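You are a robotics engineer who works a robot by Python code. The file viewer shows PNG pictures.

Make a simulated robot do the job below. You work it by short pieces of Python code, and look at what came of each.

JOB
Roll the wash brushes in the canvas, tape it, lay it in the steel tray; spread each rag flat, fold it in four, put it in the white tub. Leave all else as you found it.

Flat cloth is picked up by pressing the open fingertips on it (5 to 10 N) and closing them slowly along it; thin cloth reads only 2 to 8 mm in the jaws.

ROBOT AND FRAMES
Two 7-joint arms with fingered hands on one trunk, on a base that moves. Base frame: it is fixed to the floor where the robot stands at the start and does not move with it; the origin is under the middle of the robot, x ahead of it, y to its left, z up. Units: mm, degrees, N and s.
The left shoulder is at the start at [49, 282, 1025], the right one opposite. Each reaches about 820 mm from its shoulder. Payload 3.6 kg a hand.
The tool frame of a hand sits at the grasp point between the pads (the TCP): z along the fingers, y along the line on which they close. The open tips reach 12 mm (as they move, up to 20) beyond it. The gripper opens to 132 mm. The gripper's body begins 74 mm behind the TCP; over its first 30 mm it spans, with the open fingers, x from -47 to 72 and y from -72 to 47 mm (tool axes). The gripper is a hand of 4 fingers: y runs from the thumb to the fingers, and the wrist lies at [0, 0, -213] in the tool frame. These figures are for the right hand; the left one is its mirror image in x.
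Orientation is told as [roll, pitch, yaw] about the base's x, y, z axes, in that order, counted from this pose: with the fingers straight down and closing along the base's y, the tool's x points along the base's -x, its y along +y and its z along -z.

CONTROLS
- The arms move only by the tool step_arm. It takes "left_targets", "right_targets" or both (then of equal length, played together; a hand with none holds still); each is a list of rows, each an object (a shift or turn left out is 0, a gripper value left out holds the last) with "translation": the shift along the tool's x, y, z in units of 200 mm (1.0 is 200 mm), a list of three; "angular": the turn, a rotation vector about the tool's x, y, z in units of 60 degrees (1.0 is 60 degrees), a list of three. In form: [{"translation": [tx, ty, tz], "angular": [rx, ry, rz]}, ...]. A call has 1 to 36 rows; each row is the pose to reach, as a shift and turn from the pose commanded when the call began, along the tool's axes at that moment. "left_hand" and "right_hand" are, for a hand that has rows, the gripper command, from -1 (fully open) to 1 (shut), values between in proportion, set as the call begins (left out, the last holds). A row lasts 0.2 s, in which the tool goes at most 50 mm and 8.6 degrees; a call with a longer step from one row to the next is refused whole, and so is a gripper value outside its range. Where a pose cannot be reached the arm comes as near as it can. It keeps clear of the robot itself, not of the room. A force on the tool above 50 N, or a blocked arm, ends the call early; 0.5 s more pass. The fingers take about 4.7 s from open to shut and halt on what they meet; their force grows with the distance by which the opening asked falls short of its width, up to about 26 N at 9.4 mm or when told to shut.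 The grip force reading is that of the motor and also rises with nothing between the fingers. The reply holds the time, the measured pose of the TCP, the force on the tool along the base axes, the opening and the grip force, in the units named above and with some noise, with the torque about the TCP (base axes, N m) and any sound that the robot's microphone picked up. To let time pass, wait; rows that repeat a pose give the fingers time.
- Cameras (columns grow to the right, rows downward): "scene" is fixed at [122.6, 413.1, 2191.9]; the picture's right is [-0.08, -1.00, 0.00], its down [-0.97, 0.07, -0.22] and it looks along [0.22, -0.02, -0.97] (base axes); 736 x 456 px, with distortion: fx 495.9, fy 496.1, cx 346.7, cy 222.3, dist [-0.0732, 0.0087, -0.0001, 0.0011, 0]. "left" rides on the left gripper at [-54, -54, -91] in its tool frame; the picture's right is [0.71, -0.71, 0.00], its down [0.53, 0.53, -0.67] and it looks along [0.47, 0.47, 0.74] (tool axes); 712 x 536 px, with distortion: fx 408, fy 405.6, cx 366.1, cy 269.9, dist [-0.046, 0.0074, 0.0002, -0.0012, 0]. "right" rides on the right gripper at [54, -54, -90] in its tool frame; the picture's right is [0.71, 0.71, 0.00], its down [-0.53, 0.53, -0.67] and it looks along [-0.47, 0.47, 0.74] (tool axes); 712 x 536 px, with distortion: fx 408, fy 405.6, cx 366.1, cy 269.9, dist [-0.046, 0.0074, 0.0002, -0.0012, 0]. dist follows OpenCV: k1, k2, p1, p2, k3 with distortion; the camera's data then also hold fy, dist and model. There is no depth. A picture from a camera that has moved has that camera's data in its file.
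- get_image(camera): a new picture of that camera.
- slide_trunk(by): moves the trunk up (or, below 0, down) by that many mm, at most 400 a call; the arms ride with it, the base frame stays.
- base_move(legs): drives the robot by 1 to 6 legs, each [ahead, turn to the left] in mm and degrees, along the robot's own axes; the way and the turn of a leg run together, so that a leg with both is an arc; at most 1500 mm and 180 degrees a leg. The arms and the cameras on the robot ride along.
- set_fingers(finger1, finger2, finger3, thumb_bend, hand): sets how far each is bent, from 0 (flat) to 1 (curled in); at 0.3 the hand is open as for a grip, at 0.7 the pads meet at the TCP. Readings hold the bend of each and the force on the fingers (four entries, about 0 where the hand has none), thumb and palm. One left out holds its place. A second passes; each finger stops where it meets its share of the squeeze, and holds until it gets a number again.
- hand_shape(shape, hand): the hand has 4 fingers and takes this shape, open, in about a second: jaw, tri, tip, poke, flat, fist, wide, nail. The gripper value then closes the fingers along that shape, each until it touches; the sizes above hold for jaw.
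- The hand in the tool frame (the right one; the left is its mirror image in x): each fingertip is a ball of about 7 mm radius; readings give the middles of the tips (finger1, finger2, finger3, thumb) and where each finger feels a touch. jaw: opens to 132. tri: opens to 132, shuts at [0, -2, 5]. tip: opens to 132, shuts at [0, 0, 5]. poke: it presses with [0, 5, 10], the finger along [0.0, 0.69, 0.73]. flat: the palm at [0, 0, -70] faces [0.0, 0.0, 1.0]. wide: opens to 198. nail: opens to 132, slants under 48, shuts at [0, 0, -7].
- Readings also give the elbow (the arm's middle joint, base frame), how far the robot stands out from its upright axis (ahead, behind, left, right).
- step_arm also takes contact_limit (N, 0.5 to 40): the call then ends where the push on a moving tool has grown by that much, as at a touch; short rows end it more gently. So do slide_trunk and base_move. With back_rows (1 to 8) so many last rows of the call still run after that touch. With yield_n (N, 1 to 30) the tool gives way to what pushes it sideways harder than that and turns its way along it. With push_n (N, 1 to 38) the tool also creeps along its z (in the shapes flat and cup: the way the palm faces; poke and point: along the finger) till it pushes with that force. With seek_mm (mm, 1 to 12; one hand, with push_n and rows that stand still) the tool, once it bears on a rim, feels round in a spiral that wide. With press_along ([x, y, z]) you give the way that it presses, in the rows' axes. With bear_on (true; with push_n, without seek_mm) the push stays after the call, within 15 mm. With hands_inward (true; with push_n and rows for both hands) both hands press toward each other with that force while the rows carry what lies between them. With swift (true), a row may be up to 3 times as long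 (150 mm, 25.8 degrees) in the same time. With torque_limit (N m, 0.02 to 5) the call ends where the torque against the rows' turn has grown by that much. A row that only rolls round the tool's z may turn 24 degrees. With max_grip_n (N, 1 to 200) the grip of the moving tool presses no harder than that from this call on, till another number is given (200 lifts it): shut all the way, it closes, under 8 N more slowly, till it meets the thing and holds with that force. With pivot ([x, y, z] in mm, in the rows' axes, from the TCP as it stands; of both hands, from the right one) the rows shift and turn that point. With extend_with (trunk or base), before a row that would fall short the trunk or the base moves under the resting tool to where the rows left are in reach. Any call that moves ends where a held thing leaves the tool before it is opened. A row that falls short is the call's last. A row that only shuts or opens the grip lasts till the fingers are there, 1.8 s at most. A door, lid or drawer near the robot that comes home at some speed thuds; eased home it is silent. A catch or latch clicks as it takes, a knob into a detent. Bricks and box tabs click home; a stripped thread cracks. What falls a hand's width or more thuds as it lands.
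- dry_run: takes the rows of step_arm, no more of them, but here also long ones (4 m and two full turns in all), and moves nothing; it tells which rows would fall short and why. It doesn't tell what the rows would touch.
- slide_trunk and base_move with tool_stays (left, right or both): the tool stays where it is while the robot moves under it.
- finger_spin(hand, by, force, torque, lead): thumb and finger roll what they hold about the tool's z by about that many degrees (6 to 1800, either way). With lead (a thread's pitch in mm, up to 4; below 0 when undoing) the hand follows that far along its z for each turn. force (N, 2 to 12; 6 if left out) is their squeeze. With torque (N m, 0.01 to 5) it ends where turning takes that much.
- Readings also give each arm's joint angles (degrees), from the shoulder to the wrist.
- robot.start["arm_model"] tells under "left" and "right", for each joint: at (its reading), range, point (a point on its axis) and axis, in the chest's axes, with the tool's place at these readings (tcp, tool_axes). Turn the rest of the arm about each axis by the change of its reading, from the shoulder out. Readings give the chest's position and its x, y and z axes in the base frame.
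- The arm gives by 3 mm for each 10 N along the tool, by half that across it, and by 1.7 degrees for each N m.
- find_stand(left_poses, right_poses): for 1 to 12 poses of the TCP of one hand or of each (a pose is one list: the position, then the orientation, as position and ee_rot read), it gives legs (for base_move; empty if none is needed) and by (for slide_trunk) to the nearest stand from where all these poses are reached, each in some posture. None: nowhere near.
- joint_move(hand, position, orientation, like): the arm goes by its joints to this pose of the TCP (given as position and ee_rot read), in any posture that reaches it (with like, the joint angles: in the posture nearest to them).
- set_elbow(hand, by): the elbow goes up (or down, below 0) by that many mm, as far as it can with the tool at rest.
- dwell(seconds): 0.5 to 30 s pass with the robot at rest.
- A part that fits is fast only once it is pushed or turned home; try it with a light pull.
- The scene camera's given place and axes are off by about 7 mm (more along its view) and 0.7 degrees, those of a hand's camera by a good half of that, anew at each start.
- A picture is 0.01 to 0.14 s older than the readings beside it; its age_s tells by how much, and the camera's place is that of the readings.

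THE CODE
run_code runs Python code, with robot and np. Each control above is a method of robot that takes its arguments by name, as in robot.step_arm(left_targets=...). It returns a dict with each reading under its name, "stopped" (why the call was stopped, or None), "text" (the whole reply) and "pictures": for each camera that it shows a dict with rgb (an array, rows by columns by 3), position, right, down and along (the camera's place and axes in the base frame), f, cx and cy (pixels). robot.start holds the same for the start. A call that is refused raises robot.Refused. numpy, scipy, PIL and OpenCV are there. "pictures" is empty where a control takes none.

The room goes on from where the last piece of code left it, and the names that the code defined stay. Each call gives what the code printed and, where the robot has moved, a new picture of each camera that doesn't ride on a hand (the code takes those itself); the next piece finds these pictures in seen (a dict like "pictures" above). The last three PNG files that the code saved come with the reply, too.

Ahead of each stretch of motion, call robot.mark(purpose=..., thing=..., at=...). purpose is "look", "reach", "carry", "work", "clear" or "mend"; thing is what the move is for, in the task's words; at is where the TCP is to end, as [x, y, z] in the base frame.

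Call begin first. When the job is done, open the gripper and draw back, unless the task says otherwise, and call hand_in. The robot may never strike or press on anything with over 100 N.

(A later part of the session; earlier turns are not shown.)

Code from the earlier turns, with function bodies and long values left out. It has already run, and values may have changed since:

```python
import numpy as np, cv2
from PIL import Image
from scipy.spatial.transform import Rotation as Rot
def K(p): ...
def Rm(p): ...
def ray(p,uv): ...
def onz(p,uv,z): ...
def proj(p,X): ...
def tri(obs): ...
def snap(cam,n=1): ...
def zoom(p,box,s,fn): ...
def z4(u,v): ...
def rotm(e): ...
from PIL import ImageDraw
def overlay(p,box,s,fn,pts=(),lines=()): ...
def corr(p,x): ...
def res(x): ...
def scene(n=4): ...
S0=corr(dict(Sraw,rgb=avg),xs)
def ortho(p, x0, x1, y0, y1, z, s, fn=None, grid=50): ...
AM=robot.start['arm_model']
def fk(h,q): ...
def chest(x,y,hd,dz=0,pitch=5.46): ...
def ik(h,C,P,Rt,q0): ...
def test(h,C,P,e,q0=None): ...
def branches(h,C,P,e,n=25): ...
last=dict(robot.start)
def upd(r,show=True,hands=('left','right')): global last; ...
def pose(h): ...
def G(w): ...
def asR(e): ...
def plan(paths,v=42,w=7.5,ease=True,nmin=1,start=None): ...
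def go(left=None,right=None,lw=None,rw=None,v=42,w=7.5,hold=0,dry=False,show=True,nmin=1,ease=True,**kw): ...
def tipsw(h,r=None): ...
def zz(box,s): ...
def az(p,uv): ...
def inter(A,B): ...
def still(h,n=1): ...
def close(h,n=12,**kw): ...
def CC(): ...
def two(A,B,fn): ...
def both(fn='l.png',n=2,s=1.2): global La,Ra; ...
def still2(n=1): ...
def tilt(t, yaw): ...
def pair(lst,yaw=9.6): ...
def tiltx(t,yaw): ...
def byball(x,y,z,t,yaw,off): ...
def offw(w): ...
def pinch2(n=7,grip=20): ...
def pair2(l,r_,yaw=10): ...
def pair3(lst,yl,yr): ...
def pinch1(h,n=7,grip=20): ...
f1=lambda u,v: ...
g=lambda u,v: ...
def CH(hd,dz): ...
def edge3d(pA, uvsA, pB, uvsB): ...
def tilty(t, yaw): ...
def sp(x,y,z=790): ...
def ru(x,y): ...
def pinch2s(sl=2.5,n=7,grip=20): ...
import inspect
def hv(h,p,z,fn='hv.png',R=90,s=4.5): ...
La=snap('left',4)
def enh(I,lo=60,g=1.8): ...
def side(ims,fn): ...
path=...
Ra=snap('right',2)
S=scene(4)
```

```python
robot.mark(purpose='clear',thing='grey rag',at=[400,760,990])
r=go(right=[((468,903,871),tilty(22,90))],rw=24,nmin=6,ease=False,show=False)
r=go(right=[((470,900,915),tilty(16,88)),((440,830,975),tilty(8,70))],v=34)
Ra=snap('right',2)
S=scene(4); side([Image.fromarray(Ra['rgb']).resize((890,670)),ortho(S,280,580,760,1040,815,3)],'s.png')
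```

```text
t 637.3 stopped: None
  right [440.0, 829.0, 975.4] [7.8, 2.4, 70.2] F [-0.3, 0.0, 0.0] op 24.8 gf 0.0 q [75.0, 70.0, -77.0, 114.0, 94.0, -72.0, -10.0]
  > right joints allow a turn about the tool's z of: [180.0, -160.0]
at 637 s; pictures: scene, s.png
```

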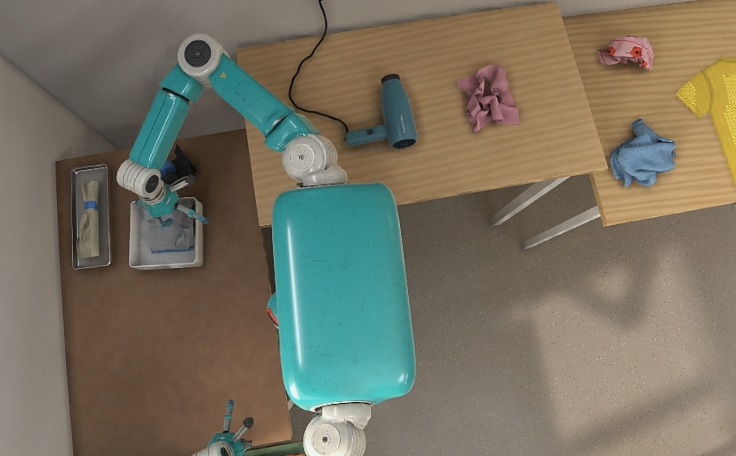

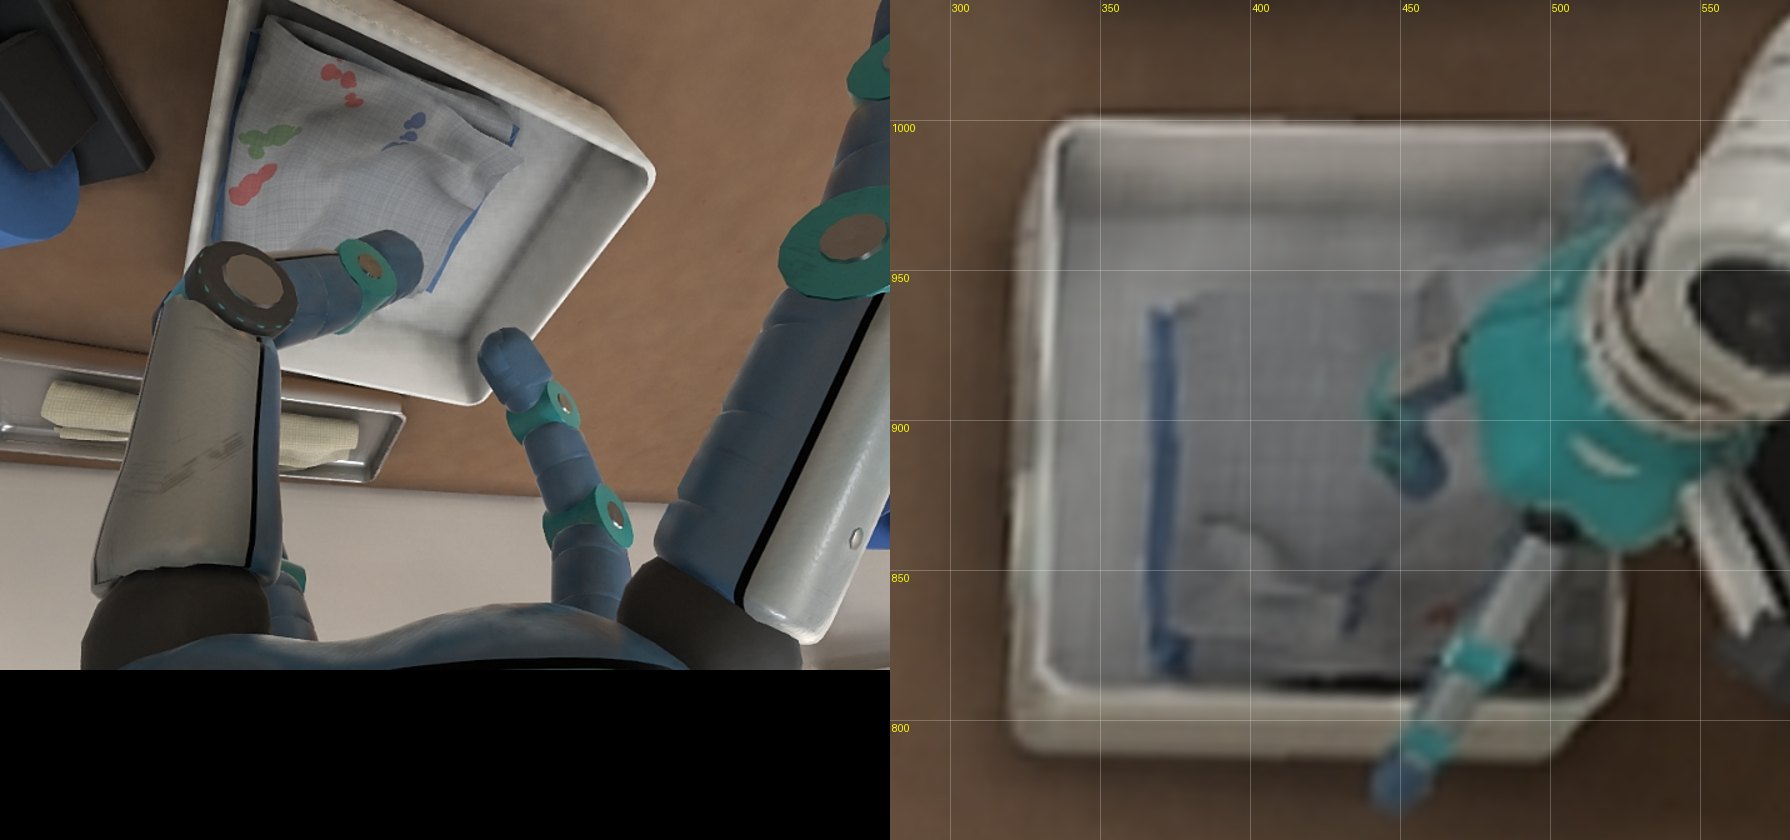

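```python
Image.fromarray(S0['rgb']).resize((1472,912),Image.BICUBIC).save('full0.png')
S=scene(8)
ortho(S,540,900,-220,140,930,3.2,'pink.png')
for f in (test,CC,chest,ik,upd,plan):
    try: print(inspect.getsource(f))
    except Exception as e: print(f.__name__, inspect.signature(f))
print(last['text'])
```

```text
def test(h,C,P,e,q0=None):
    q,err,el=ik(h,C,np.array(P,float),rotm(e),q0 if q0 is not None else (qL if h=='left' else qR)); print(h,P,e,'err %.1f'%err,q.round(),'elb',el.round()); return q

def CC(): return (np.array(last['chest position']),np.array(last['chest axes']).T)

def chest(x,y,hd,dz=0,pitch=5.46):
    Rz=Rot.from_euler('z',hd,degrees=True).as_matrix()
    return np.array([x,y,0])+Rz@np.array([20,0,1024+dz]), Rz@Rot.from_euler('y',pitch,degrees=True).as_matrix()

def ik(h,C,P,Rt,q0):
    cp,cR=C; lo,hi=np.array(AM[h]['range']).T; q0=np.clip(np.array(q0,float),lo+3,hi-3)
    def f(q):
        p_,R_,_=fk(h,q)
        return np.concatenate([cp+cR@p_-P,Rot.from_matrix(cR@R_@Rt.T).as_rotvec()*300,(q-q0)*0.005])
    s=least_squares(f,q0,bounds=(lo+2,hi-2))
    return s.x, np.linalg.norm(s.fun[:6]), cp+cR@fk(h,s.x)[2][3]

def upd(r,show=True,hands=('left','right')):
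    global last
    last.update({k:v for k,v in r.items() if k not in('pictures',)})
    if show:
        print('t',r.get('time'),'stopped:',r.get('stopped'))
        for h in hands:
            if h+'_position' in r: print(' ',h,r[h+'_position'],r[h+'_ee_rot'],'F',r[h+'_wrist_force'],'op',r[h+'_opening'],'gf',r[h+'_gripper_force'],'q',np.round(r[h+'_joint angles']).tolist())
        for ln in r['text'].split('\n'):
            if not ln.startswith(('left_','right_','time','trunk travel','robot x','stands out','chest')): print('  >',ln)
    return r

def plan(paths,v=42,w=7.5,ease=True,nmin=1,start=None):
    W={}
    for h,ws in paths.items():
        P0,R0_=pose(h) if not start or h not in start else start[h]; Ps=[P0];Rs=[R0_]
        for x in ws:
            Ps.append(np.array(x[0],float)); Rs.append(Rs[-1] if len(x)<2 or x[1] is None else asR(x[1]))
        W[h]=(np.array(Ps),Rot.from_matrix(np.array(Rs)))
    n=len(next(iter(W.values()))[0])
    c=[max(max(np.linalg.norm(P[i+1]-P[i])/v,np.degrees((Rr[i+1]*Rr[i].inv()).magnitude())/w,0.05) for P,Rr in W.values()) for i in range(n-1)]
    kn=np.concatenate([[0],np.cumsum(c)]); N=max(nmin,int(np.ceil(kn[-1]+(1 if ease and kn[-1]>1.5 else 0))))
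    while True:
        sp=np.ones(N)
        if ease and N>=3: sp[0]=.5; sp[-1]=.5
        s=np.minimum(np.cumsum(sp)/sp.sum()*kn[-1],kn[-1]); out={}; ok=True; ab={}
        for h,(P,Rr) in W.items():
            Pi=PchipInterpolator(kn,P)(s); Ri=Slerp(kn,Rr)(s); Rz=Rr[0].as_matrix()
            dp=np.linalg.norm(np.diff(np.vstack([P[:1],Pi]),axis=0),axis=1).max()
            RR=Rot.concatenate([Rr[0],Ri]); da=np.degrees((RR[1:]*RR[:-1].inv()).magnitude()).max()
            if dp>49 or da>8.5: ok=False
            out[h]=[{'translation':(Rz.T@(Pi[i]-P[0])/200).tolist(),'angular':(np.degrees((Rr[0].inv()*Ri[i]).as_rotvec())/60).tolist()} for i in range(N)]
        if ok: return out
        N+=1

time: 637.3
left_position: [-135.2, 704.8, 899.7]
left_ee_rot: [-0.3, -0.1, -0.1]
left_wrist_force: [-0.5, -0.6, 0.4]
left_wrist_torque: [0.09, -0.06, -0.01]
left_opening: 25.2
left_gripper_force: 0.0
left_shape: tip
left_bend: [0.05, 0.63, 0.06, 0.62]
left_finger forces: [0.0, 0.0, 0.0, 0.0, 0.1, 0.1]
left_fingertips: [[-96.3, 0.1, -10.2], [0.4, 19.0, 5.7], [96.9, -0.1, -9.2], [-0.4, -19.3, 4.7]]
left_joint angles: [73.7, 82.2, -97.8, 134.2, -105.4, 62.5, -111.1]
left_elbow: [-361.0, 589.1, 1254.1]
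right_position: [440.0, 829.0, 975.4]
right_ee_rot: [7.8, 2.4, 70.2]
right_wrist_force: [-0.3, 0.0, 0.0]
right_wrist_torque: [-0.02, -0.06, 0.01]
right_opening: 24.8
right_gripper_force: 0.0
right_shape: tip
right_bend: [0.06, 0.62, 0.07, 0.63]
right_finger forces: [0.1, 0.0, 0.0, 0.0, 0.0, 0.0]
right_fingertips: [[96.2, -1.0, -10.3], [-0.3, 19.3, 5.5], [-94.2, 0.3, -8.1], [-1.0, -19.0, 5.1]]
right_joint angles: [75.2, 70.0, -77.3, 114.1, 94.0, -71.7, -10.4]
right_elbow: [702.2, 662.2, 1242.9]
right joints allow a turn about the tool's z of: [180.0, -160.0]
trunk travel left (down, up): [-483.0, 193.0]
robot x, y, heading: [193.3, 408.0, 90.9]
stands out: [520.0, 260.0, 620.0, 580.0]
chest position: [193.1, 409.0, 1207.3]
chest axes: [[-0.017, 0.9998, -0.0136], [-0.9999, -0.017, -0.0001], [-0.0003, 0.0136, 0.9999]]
at 637 s; pictures: full0.png, pink.png
```

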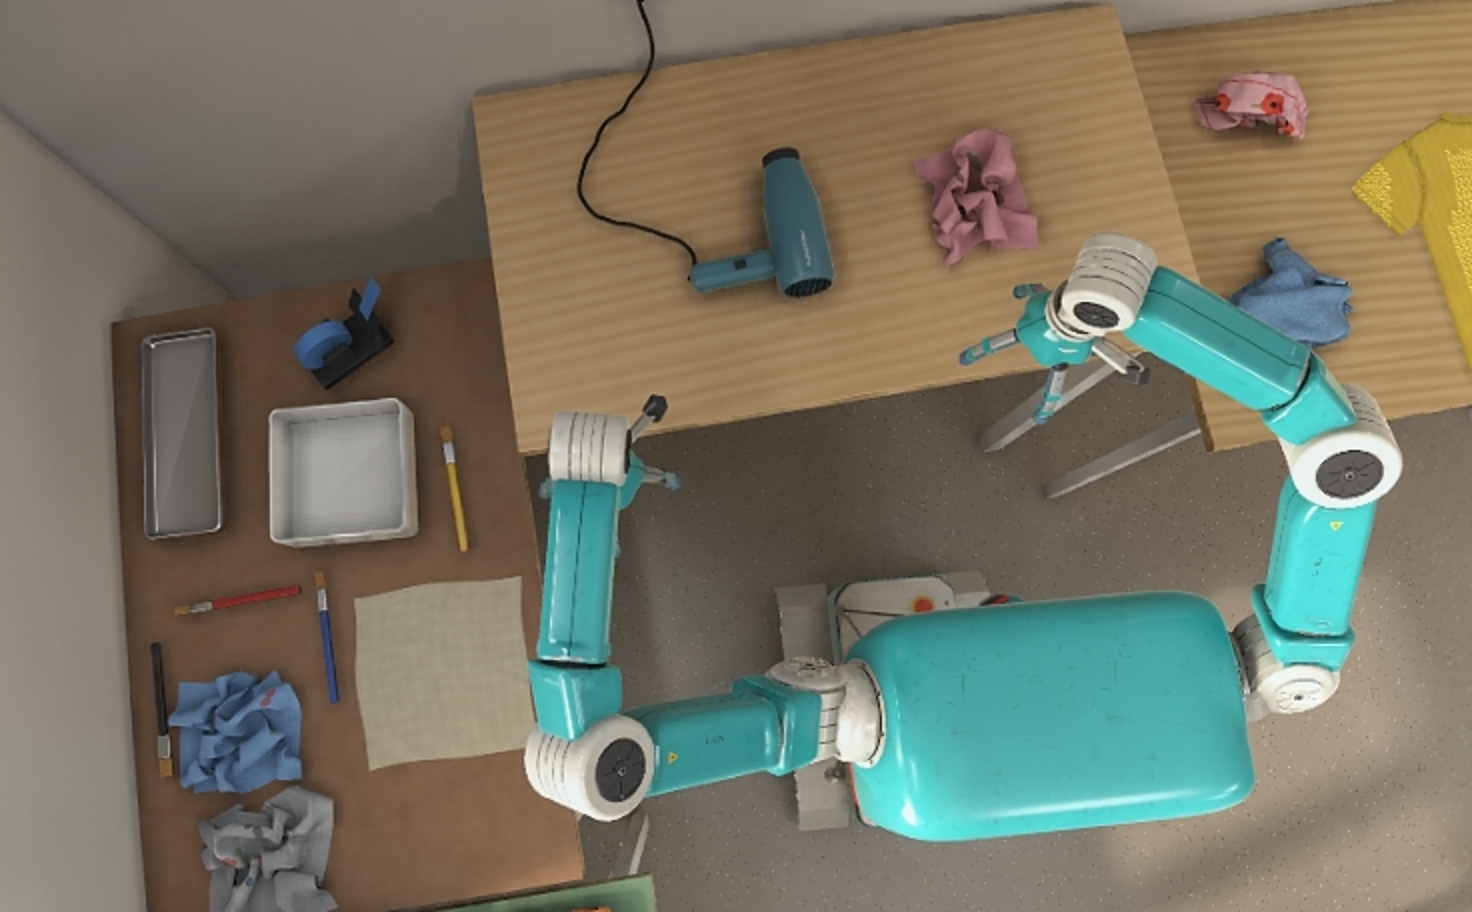

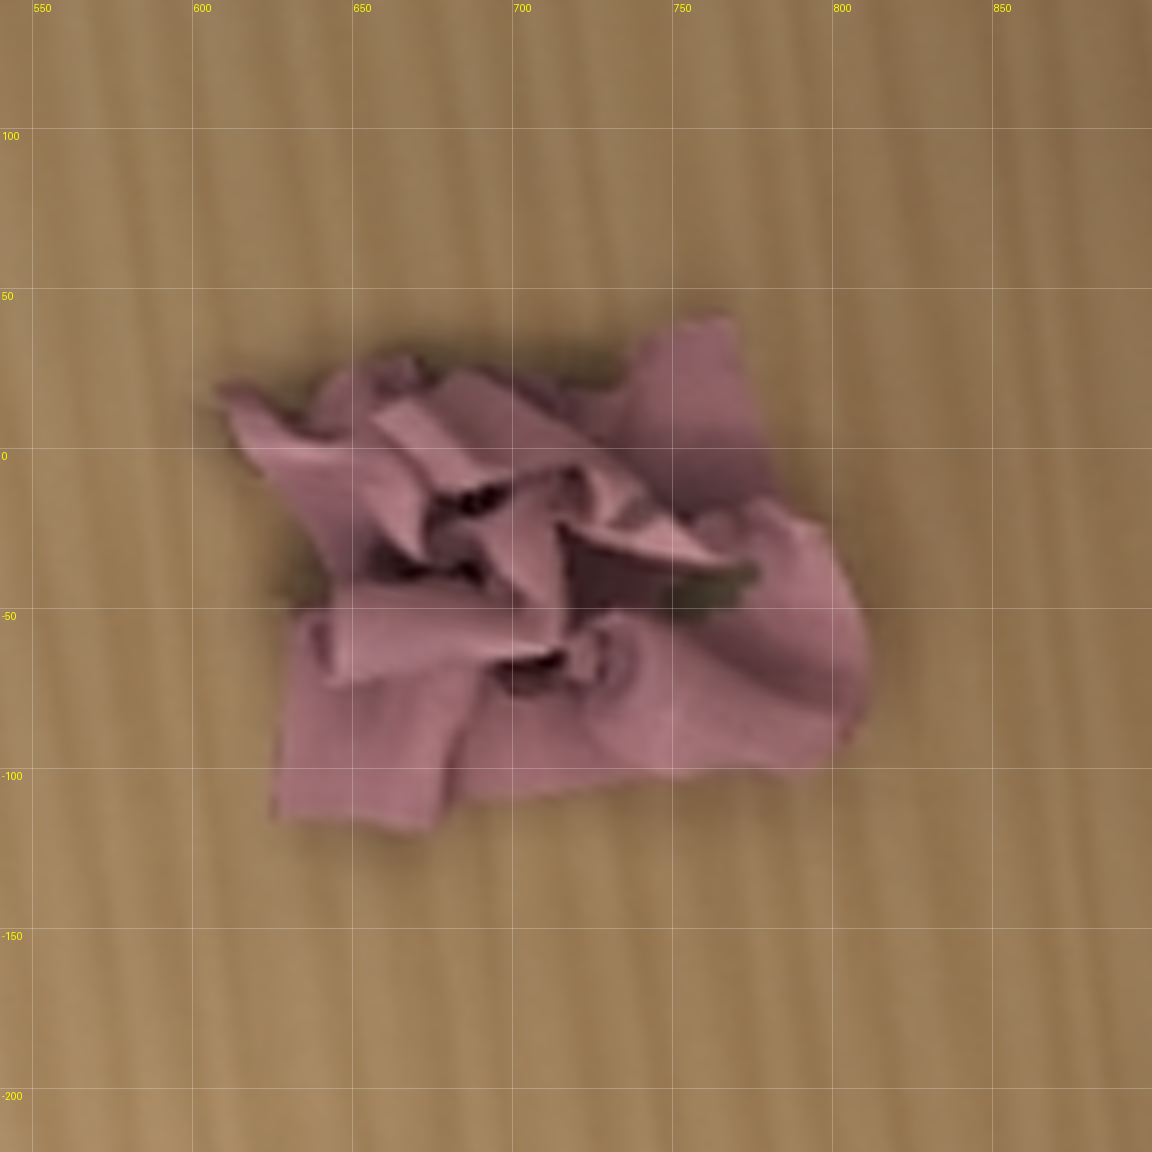

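```python
for nm,uv,z in(('leg1',(495,222),0),('leg2',(525,247),0),('rt corner',(604,225),800),('rt corner',(604,225),870),('ft corner',(606,170),920),('dryer',(415,140),960),('dryer',(398,76),960)):
    print(nm,np.round(onz(S,uv,z)))
print(AM['right']['range'])
C0=CC(); print(C0)
def chestat(x,y,hd,z):
    Rz=Rot.from_euler('z',hd,degrees=True).as_matrix()
    return np.array([x,y,z]), Rz@Rot.from_euler('y',0.8,degrees=True).as_matrix()
C=chestat(147,-30,1,1347)
qL=last['left_joint angles'];qR=last['right_joint angles']
for P,e in(((622,10,933),(0,0,-90)),((622,10,933),(0,0,-60)),((622,10,933),(0,0,-110)),((560,80,1210),(0,0,-90))): test('left',C,P,e,qL)
for P,e in(((643,-98,937),(0,0,-90)),((643,-98,937),(0,0,-120)),((560,-140,1210),(0,0,-90))): test('right',C,P,e,[75,22,-84,100,71,-84,90])
```

```text
leg1 [ 533. -316.    0.]
leg2 [ 407. -437.    0.]
rt corner [ 347. -374.  800.]
rt corner [ 335. -334.  870.]
ft corner [ 479. -342.  920.]
dryer [588. 183. 960.]
dryer [777. 208. 960.]
[[-66.0, 170.0], [-23.0, 147.0], [-147.0, 147.0], [2.0, 144.0], [-164.0, 164.0], [-115.0, 115.0], [-172.0, 172.0]]
(array([ 193.1,  409. , 1207.3]), array([[-0., -1., -0.],
       [ 1., -0.,  0.],
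       [-0., -0.,  1.]]))
left (622, 10, 933) (0, 0, -90) err 0.0 [  74.   14.  -91.   61.  -97.   67. -117.] elb [ 478.  232. 1264.]
left (622, 10, 933) (0, 0, -60) err 0.0 [ 74.  14. -90.  61. -98.  67. -87.] elb [ 477.  232. 1262.]
left (622, 10, 933) (0, 0, -110) err 0.0 [  75.   13.  -92.   61.  -96.   66. -137.] elb [ 478.  231. 1265.]
left (560, 80, 1210) (0, 0, -90) err 0.0 [ 100.   45.  -82.  104.  -76.   83. -104.] elb [ 465.  352. 1452.]
right (643, -98, 937) (0, 0, -90) err 0.0 [ 69.  19. -81.  63.  76. -72.  60.] elb [ 482. -318. 1246.]
right (643, -98, 937) (0, 0, -120) err 0.0 [ 68.  19. -79.  63.  74. -73.  89.] elb [ 480. -319. 1241.]
right (560, -140, 1210) (0, 0, -90) err 0.0 [ 86.  44. -65. 106.  95. -96.  80.] elb [ 484. -417. 1389.]
at 637 s; pictures: none, as the robot has not moved
```

```python
robot.mark(purpose='reach',thing='pink rag',at=[550,-15,1090])
r=go(left=[((-40,770,940),[0,0,0]),((50,810,950),[0,0,0])],right=[((385,818,965),[0,0,35]),((325,815,954),[0,0,0])],lw=32,rw=32,v=42,w=8)
r=upd(robot.slide_trunk(by=140))
print(last['chest position'],last['trunk travel left (down, up)'],last['stands out'])
r=upd(robot.base_move(legs=[[-440,0]]))
print(last['robot x, y, heading'])
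```

```text
t 639.9 stopped: None
  left [50.2, 810.4, 949.9] [0.1, 0.1, 0.3] F [-0.1, -0.4, 0.1] op 32.5 gf 0.0 q [87.0, 47.0, -89.0, 110.0, -90.0, 74.0, -101.0]
  right [325.1, 815.6, 953.6] [-0.2, -0.1, 0.0] F [-0.1, 0.6, -0.1] op 31.8 gf 0.1 q [82.0, 47.0, -82.0, 110.0, 88.0, -79.0, 80.0]
  > left joints allow a turn about the tool's z of: [70.0, -270.0]
  > right joints allow a turn about the tool's z of: [90.0, -250.0]
t 642.3 stopped: None
  left [49.9, 810.9, 1089.1] [0.2, 0.0, 0.3] F [-0.4, -0.9, 0.0] op 32.5 gf 0.0 q [78.0, 45.0, -78.0, 109.0, -96.0, 82.0, -102.0]
  right [324.5, 815.8, 1092.6] [-0.2, -0.1, 0.0] F [-0.2, 0.3, -0.2] op 31.8 gf 0.0 q [68.0, 43.0, -66.0, 109.0, 79.0, -93.0, 78.0]
[193.2, 406.8, 1346.3] [-623.0, 53.0] [470.0, 260.0, 470.0, 470.0]
t 645.4 stopped: None
  left [59.7, 360.8, 1090.5] [0.3, 0.0, -0.4] F [-1.0, -0.8, 0.5] op 32.5 gf 0.0 q [78.0, 45.0, -78.0, 109.0, -95.0, 82.0, -102.0]
  right [334.6, 362.9, 1094.3] [-0.1, -0.1, -0.5] F [-0.2, 0.2, 0.0] op 31.8 gf 0.1 q [68.0, 43.0, -66.0, 109.0, 79.0, -93.0, 78.0]
[201.7, -42.5, 90.4]
at 645 s; pictures: scene
```

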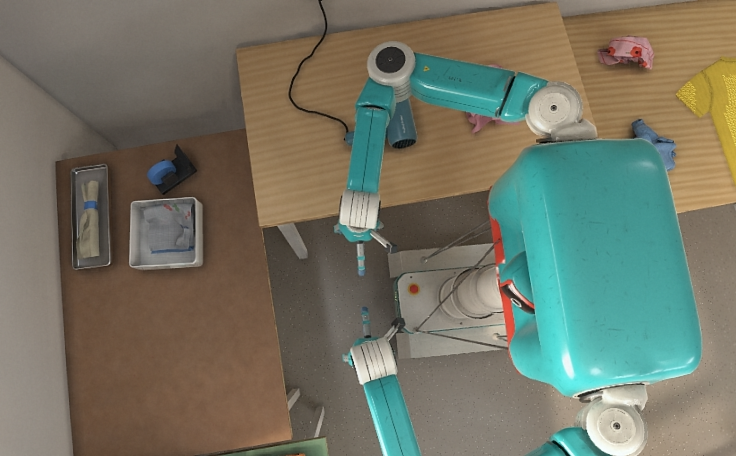

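```python
r=upd(robot.base_move(legs=[[0,-94]]))
print(last['robot x, y, heading'],last['chest position'])
both('b.png',s=1.25,n=3)
S=scene(4); ortho(S,440,900,-300,260,925,1.8,'s.png')
```

```text
t 650.5 stopped: None
  left [620.9, 126.5, 1089.2] [0.0, 0.1, -95.3] F [0.1, -0.1, -0.4] op 32.5 gf 0.0 q [78.0, 45.0, -78.0, 109.0, -95.0, 82.0, -101.0]
  right [599.3, -147.7, 1092.5] [-0.3, 0.0, -95.5] F [0.5, -0.3, -0.2] op 31.8 gf 0.0 q [68.0, 43.0, -66.0, 109.0, 79.0, -93.0, 78.0]
[197.2, 26.6, -4.8] [205.8, 25.6, 1346.4]
at 650 s; pictures: scene, b.png, s.png
```

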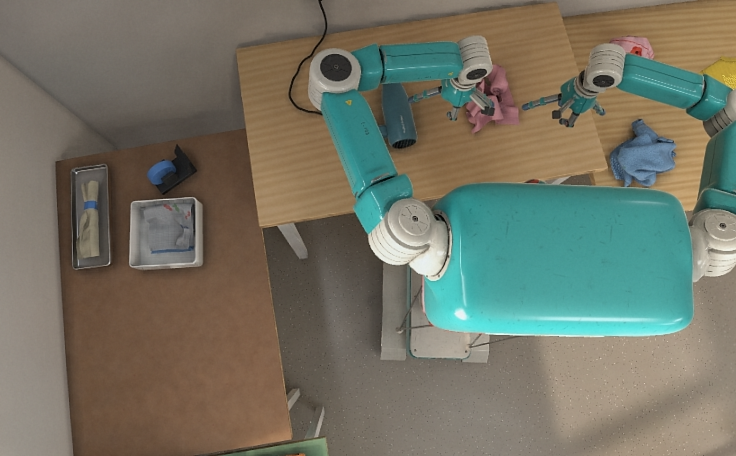

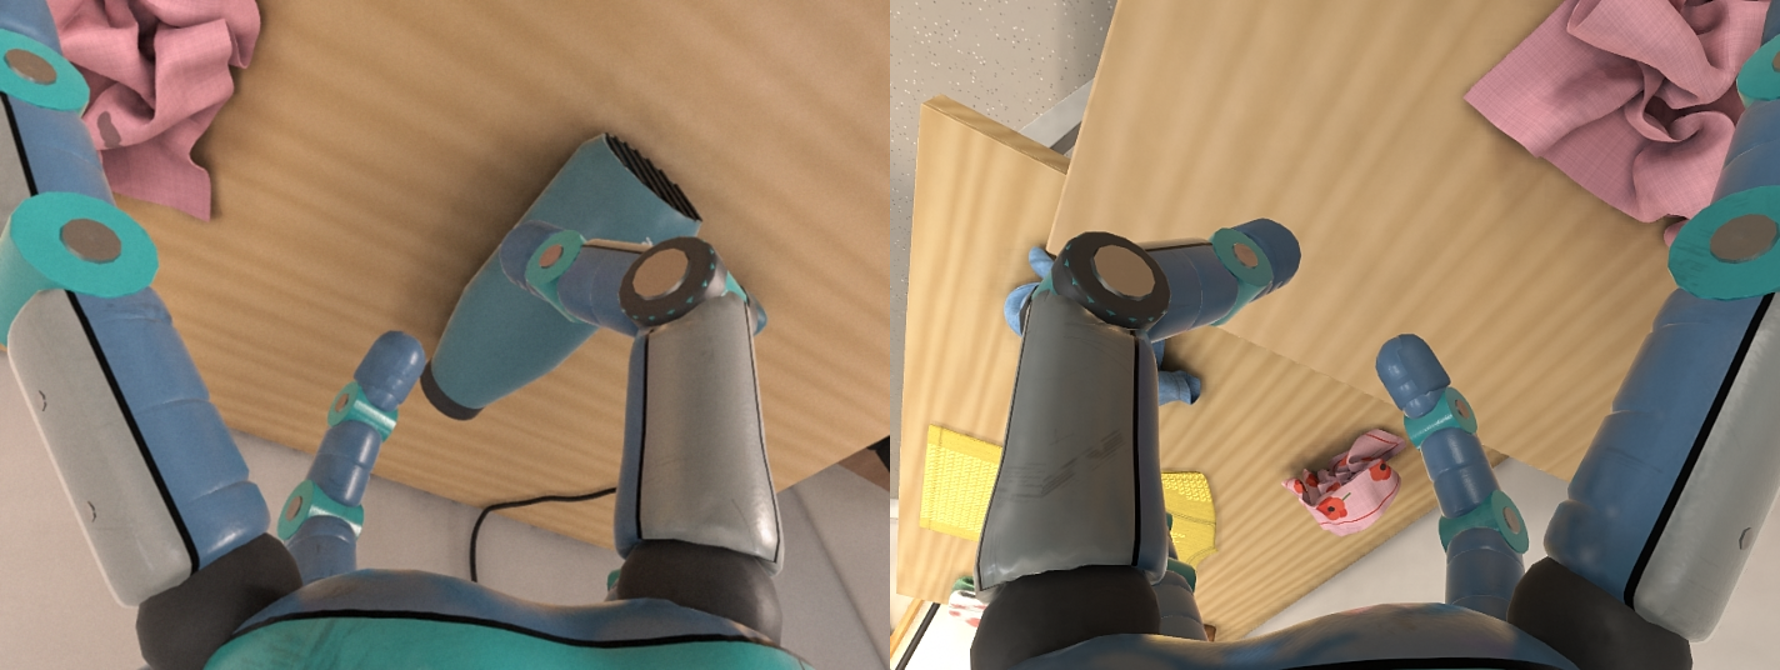

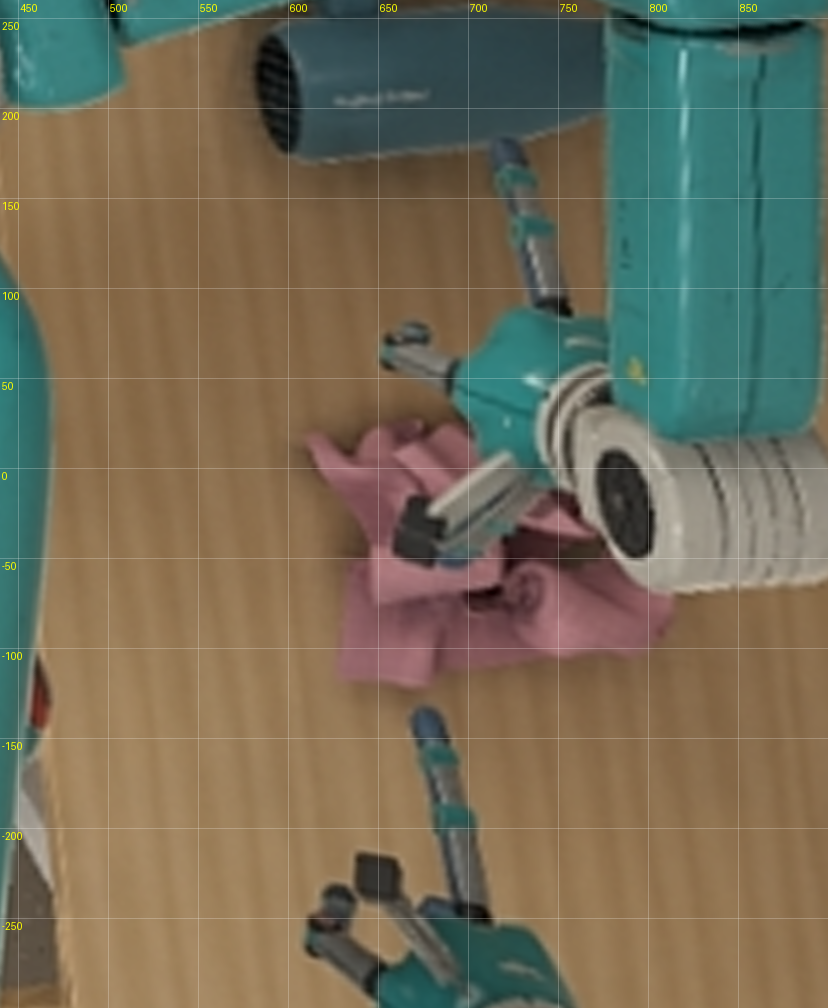

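```python
def big(p,box,s,fn=None):
    I=Image.fromarray(p['rgb']).crop(box); I=I.resize((int(I.width*s),int(I.height*s)),Image.BICUBIC)
    d=ImageDraw.Draw(I,'RGBA')
    for x in range((box[0]//20+1)*20,box[2],20): d.line([(x-box[0]+.5)*s,0,(x-box[0]+.5)*s,8],fill='yellow'); d.text(((x-box[0])*s-6,10),str(x),fill='yellow')
    for y in range((box[1]//20+1)*20,box[3],20): d.line([0,(y-box[1]+.5)*s,8,(y-box[1]+.5)*s],fill='yellow'); d.text((10,(y-box[1])*s-4),str(y),fill='yellow')
    if fn: I.save(fn)
    return I
side([big(La,(0,0,240,200),3.6),big(Ra,(440,0,712,220),3.6)],'z.png')
for z in (915,920,925,930):
    print(z,np.round(onz(Ra,(460,78),z)),np.round(onz(La,(167,175),z)), np.round(onz(S0,(519.5,123.5),z)), np.round(onz(S0,(456.5,80.5),z)))
big(S0,(445,55,535,140),10,'z2.png')
```

```text
915 [ 645. -112.  915.] [766.  59. 915.] [ 633. -123.  915.] [775.  36. 915.]
920 [ 643. -111.  920.] [762.  59. 920.] [ 631. -121.  920.] [773.  38. 920.]
925 [ 641. -111.  925.] [758.  60. 925.] [ 629. -119.  925.] [770.  39. 925.]
930 [ 640. -110.  930.] [754.  60. 930.] [ 627. -117.  930.] [767.  41. 930.]
at 650 s; pictures: z.png, z2.png
```

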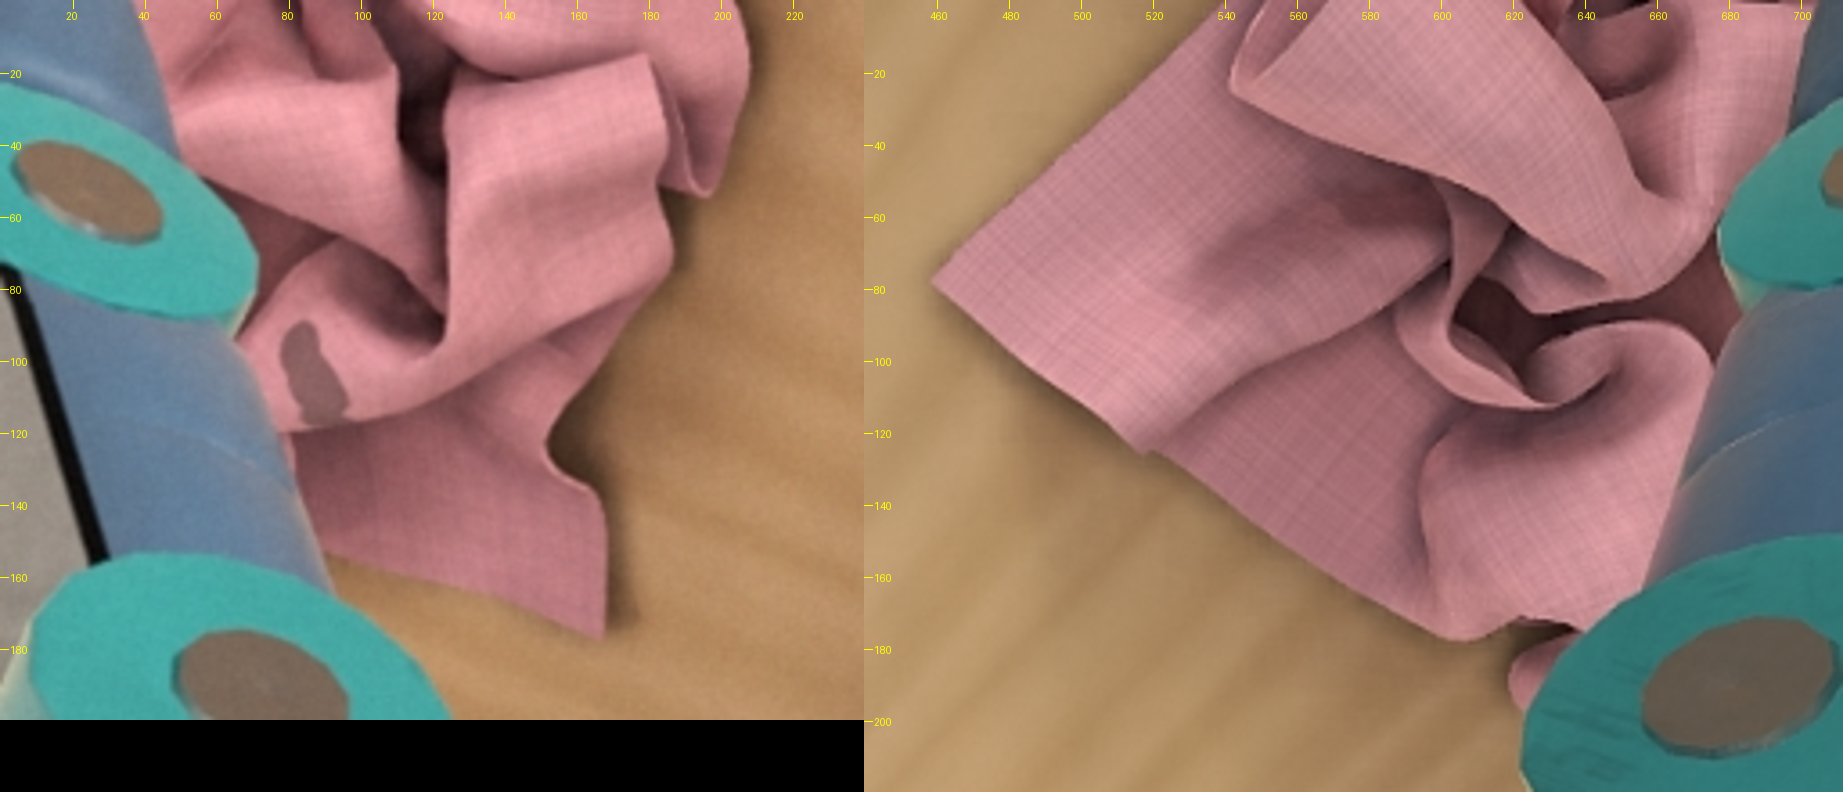

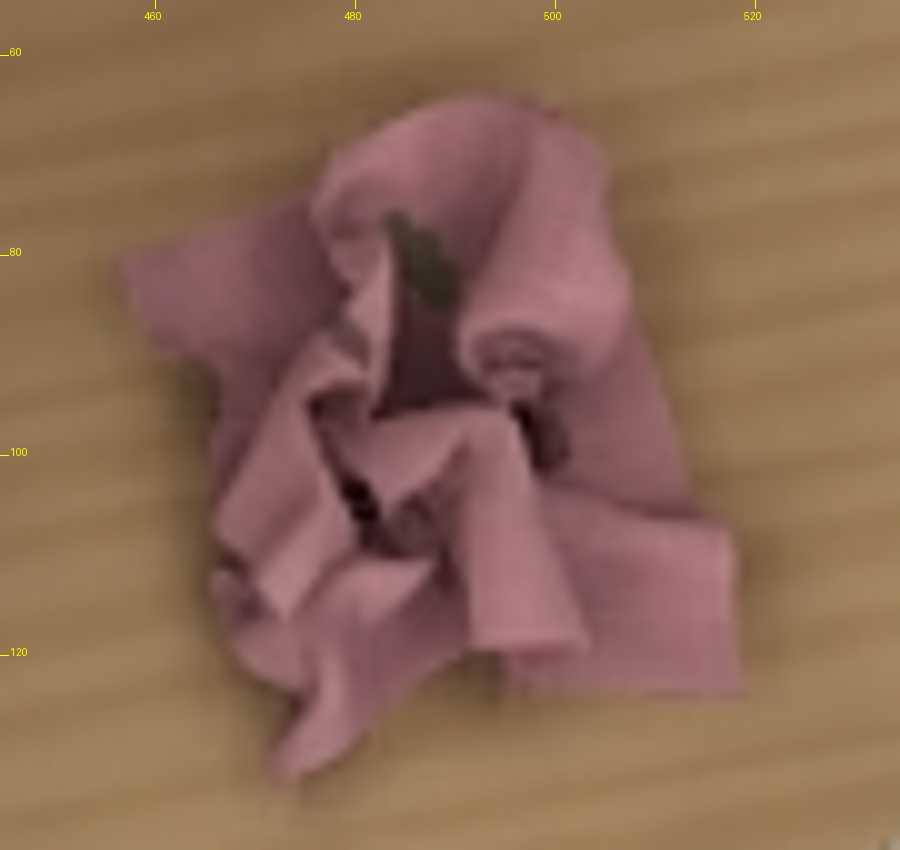

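```python
R1=Ra;L1=La
robot.mark(purpose='reach',thing='pink rag',at=[658,-95,937])
r=go(right=[((650,-100,995),[0,0,-92])],left=[((575,135,1060),[0,0,-95])],v=34)
La=snap('left',3);Ra=snap('right',3)
side([big(La,(0,0,712,536),1.3),big(Ra,(0,0,712,536),1.3)],'z.png')
```

```text
t 652.0 stopped: None
  left [572.3, 136.6, 1060.5] [0.1, 0.0, -94.9] F [-0.1, 0.4, 0.8] op 32.5 gf 0.0 q [74.0, 46.0, -80.0, 118.0, -101.0, 81.0, -94.0]
  right [648.2, -98.3, 996.1] [0.3, -0.2, -92.0] F [0.2, -0.1, -0.1] op 31.8 gf 0.0 q [65.0, 28.0, -72.0, 86.0, 70.0, -84.0, 67.0]
  > left joints allow a turn about the tool's z of: [80.0, -270.0]
  > right joints allow a turn about the tool's z of: [130.0, -240.0]
at 652 s; pictures: scene, z.png
```

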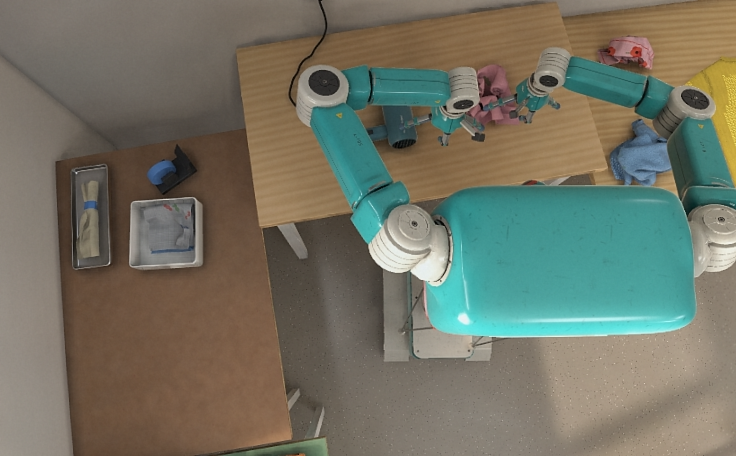

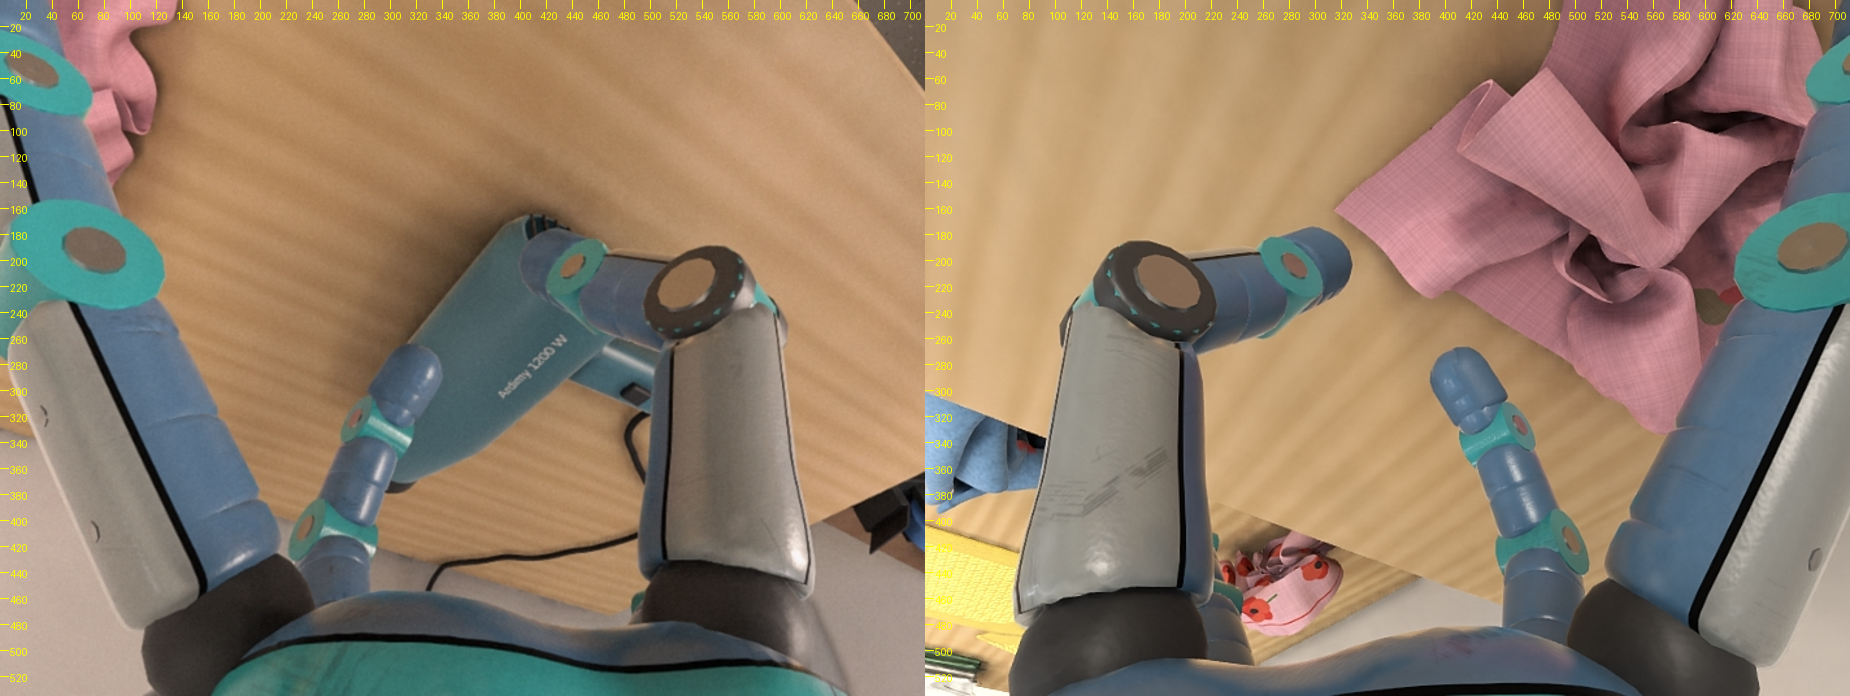

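```python
print(tri([(R1,(458,77.5)),(Ra,(314.5,160.5))]))
print('fold tip',tri([(R1,(541,25)),(Ra,(412,117))]))
print('edge step',tri([(R1,(519,125)),(Ra,(392,228))]))
print(last['robot x, y, heading'])
hv('right',Ra,925,R=130,s=3.2)
```

```text
(array([ 632.6, -109.5,  942.9]), [1.4, 1.4])
fold tip (array([636.5, -66.5, 969.7]), [0.1, 0.1])
edge step (array([ 669.3, -103.5,  960.6]), [3.2, 3.2])
[204.4, 27.0, -4.2]
at 652 s; pictures: hv.png
```

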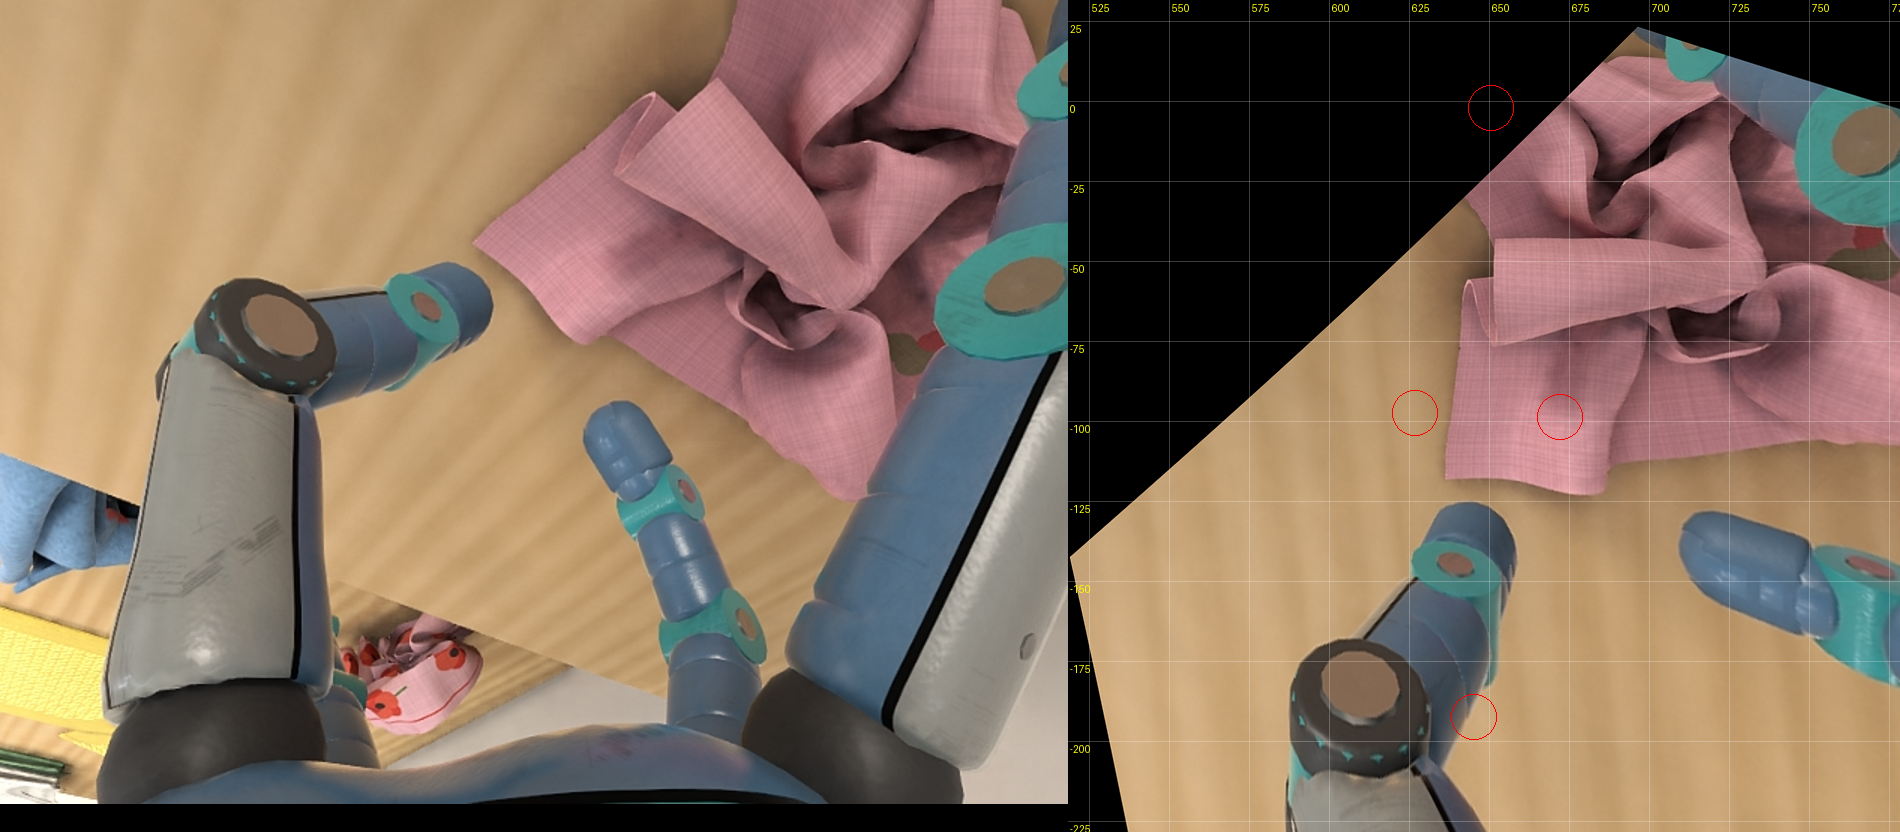

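```python
R2=Ra
r=go(right=[((653,-95,968),[0,0,-92])],v=20)
Ra=snap('right',3);print(last['robot x, y, heading'])
hv('right',Ra,935,R=90,s=4.5); big(Ra,(260,100,500,320),4,'z.png')
```

```text
t 652.9 stopped: None
  right [652.9, -95.3, 967.9] [-0.2, -0.2, -92.0] F [0.2, 0.0, -0.1] op 31.8 gf 0.1 q [64.0, 25.0, -73.0, 80.0, 69.0, -82.0, 64.0]
  > right joints allow a turn about the tool's z of: [140.0, -240.0]
[204.3, 27.1, -4.2]
at 653 s; pictures: scene, hv.png, z.png
```

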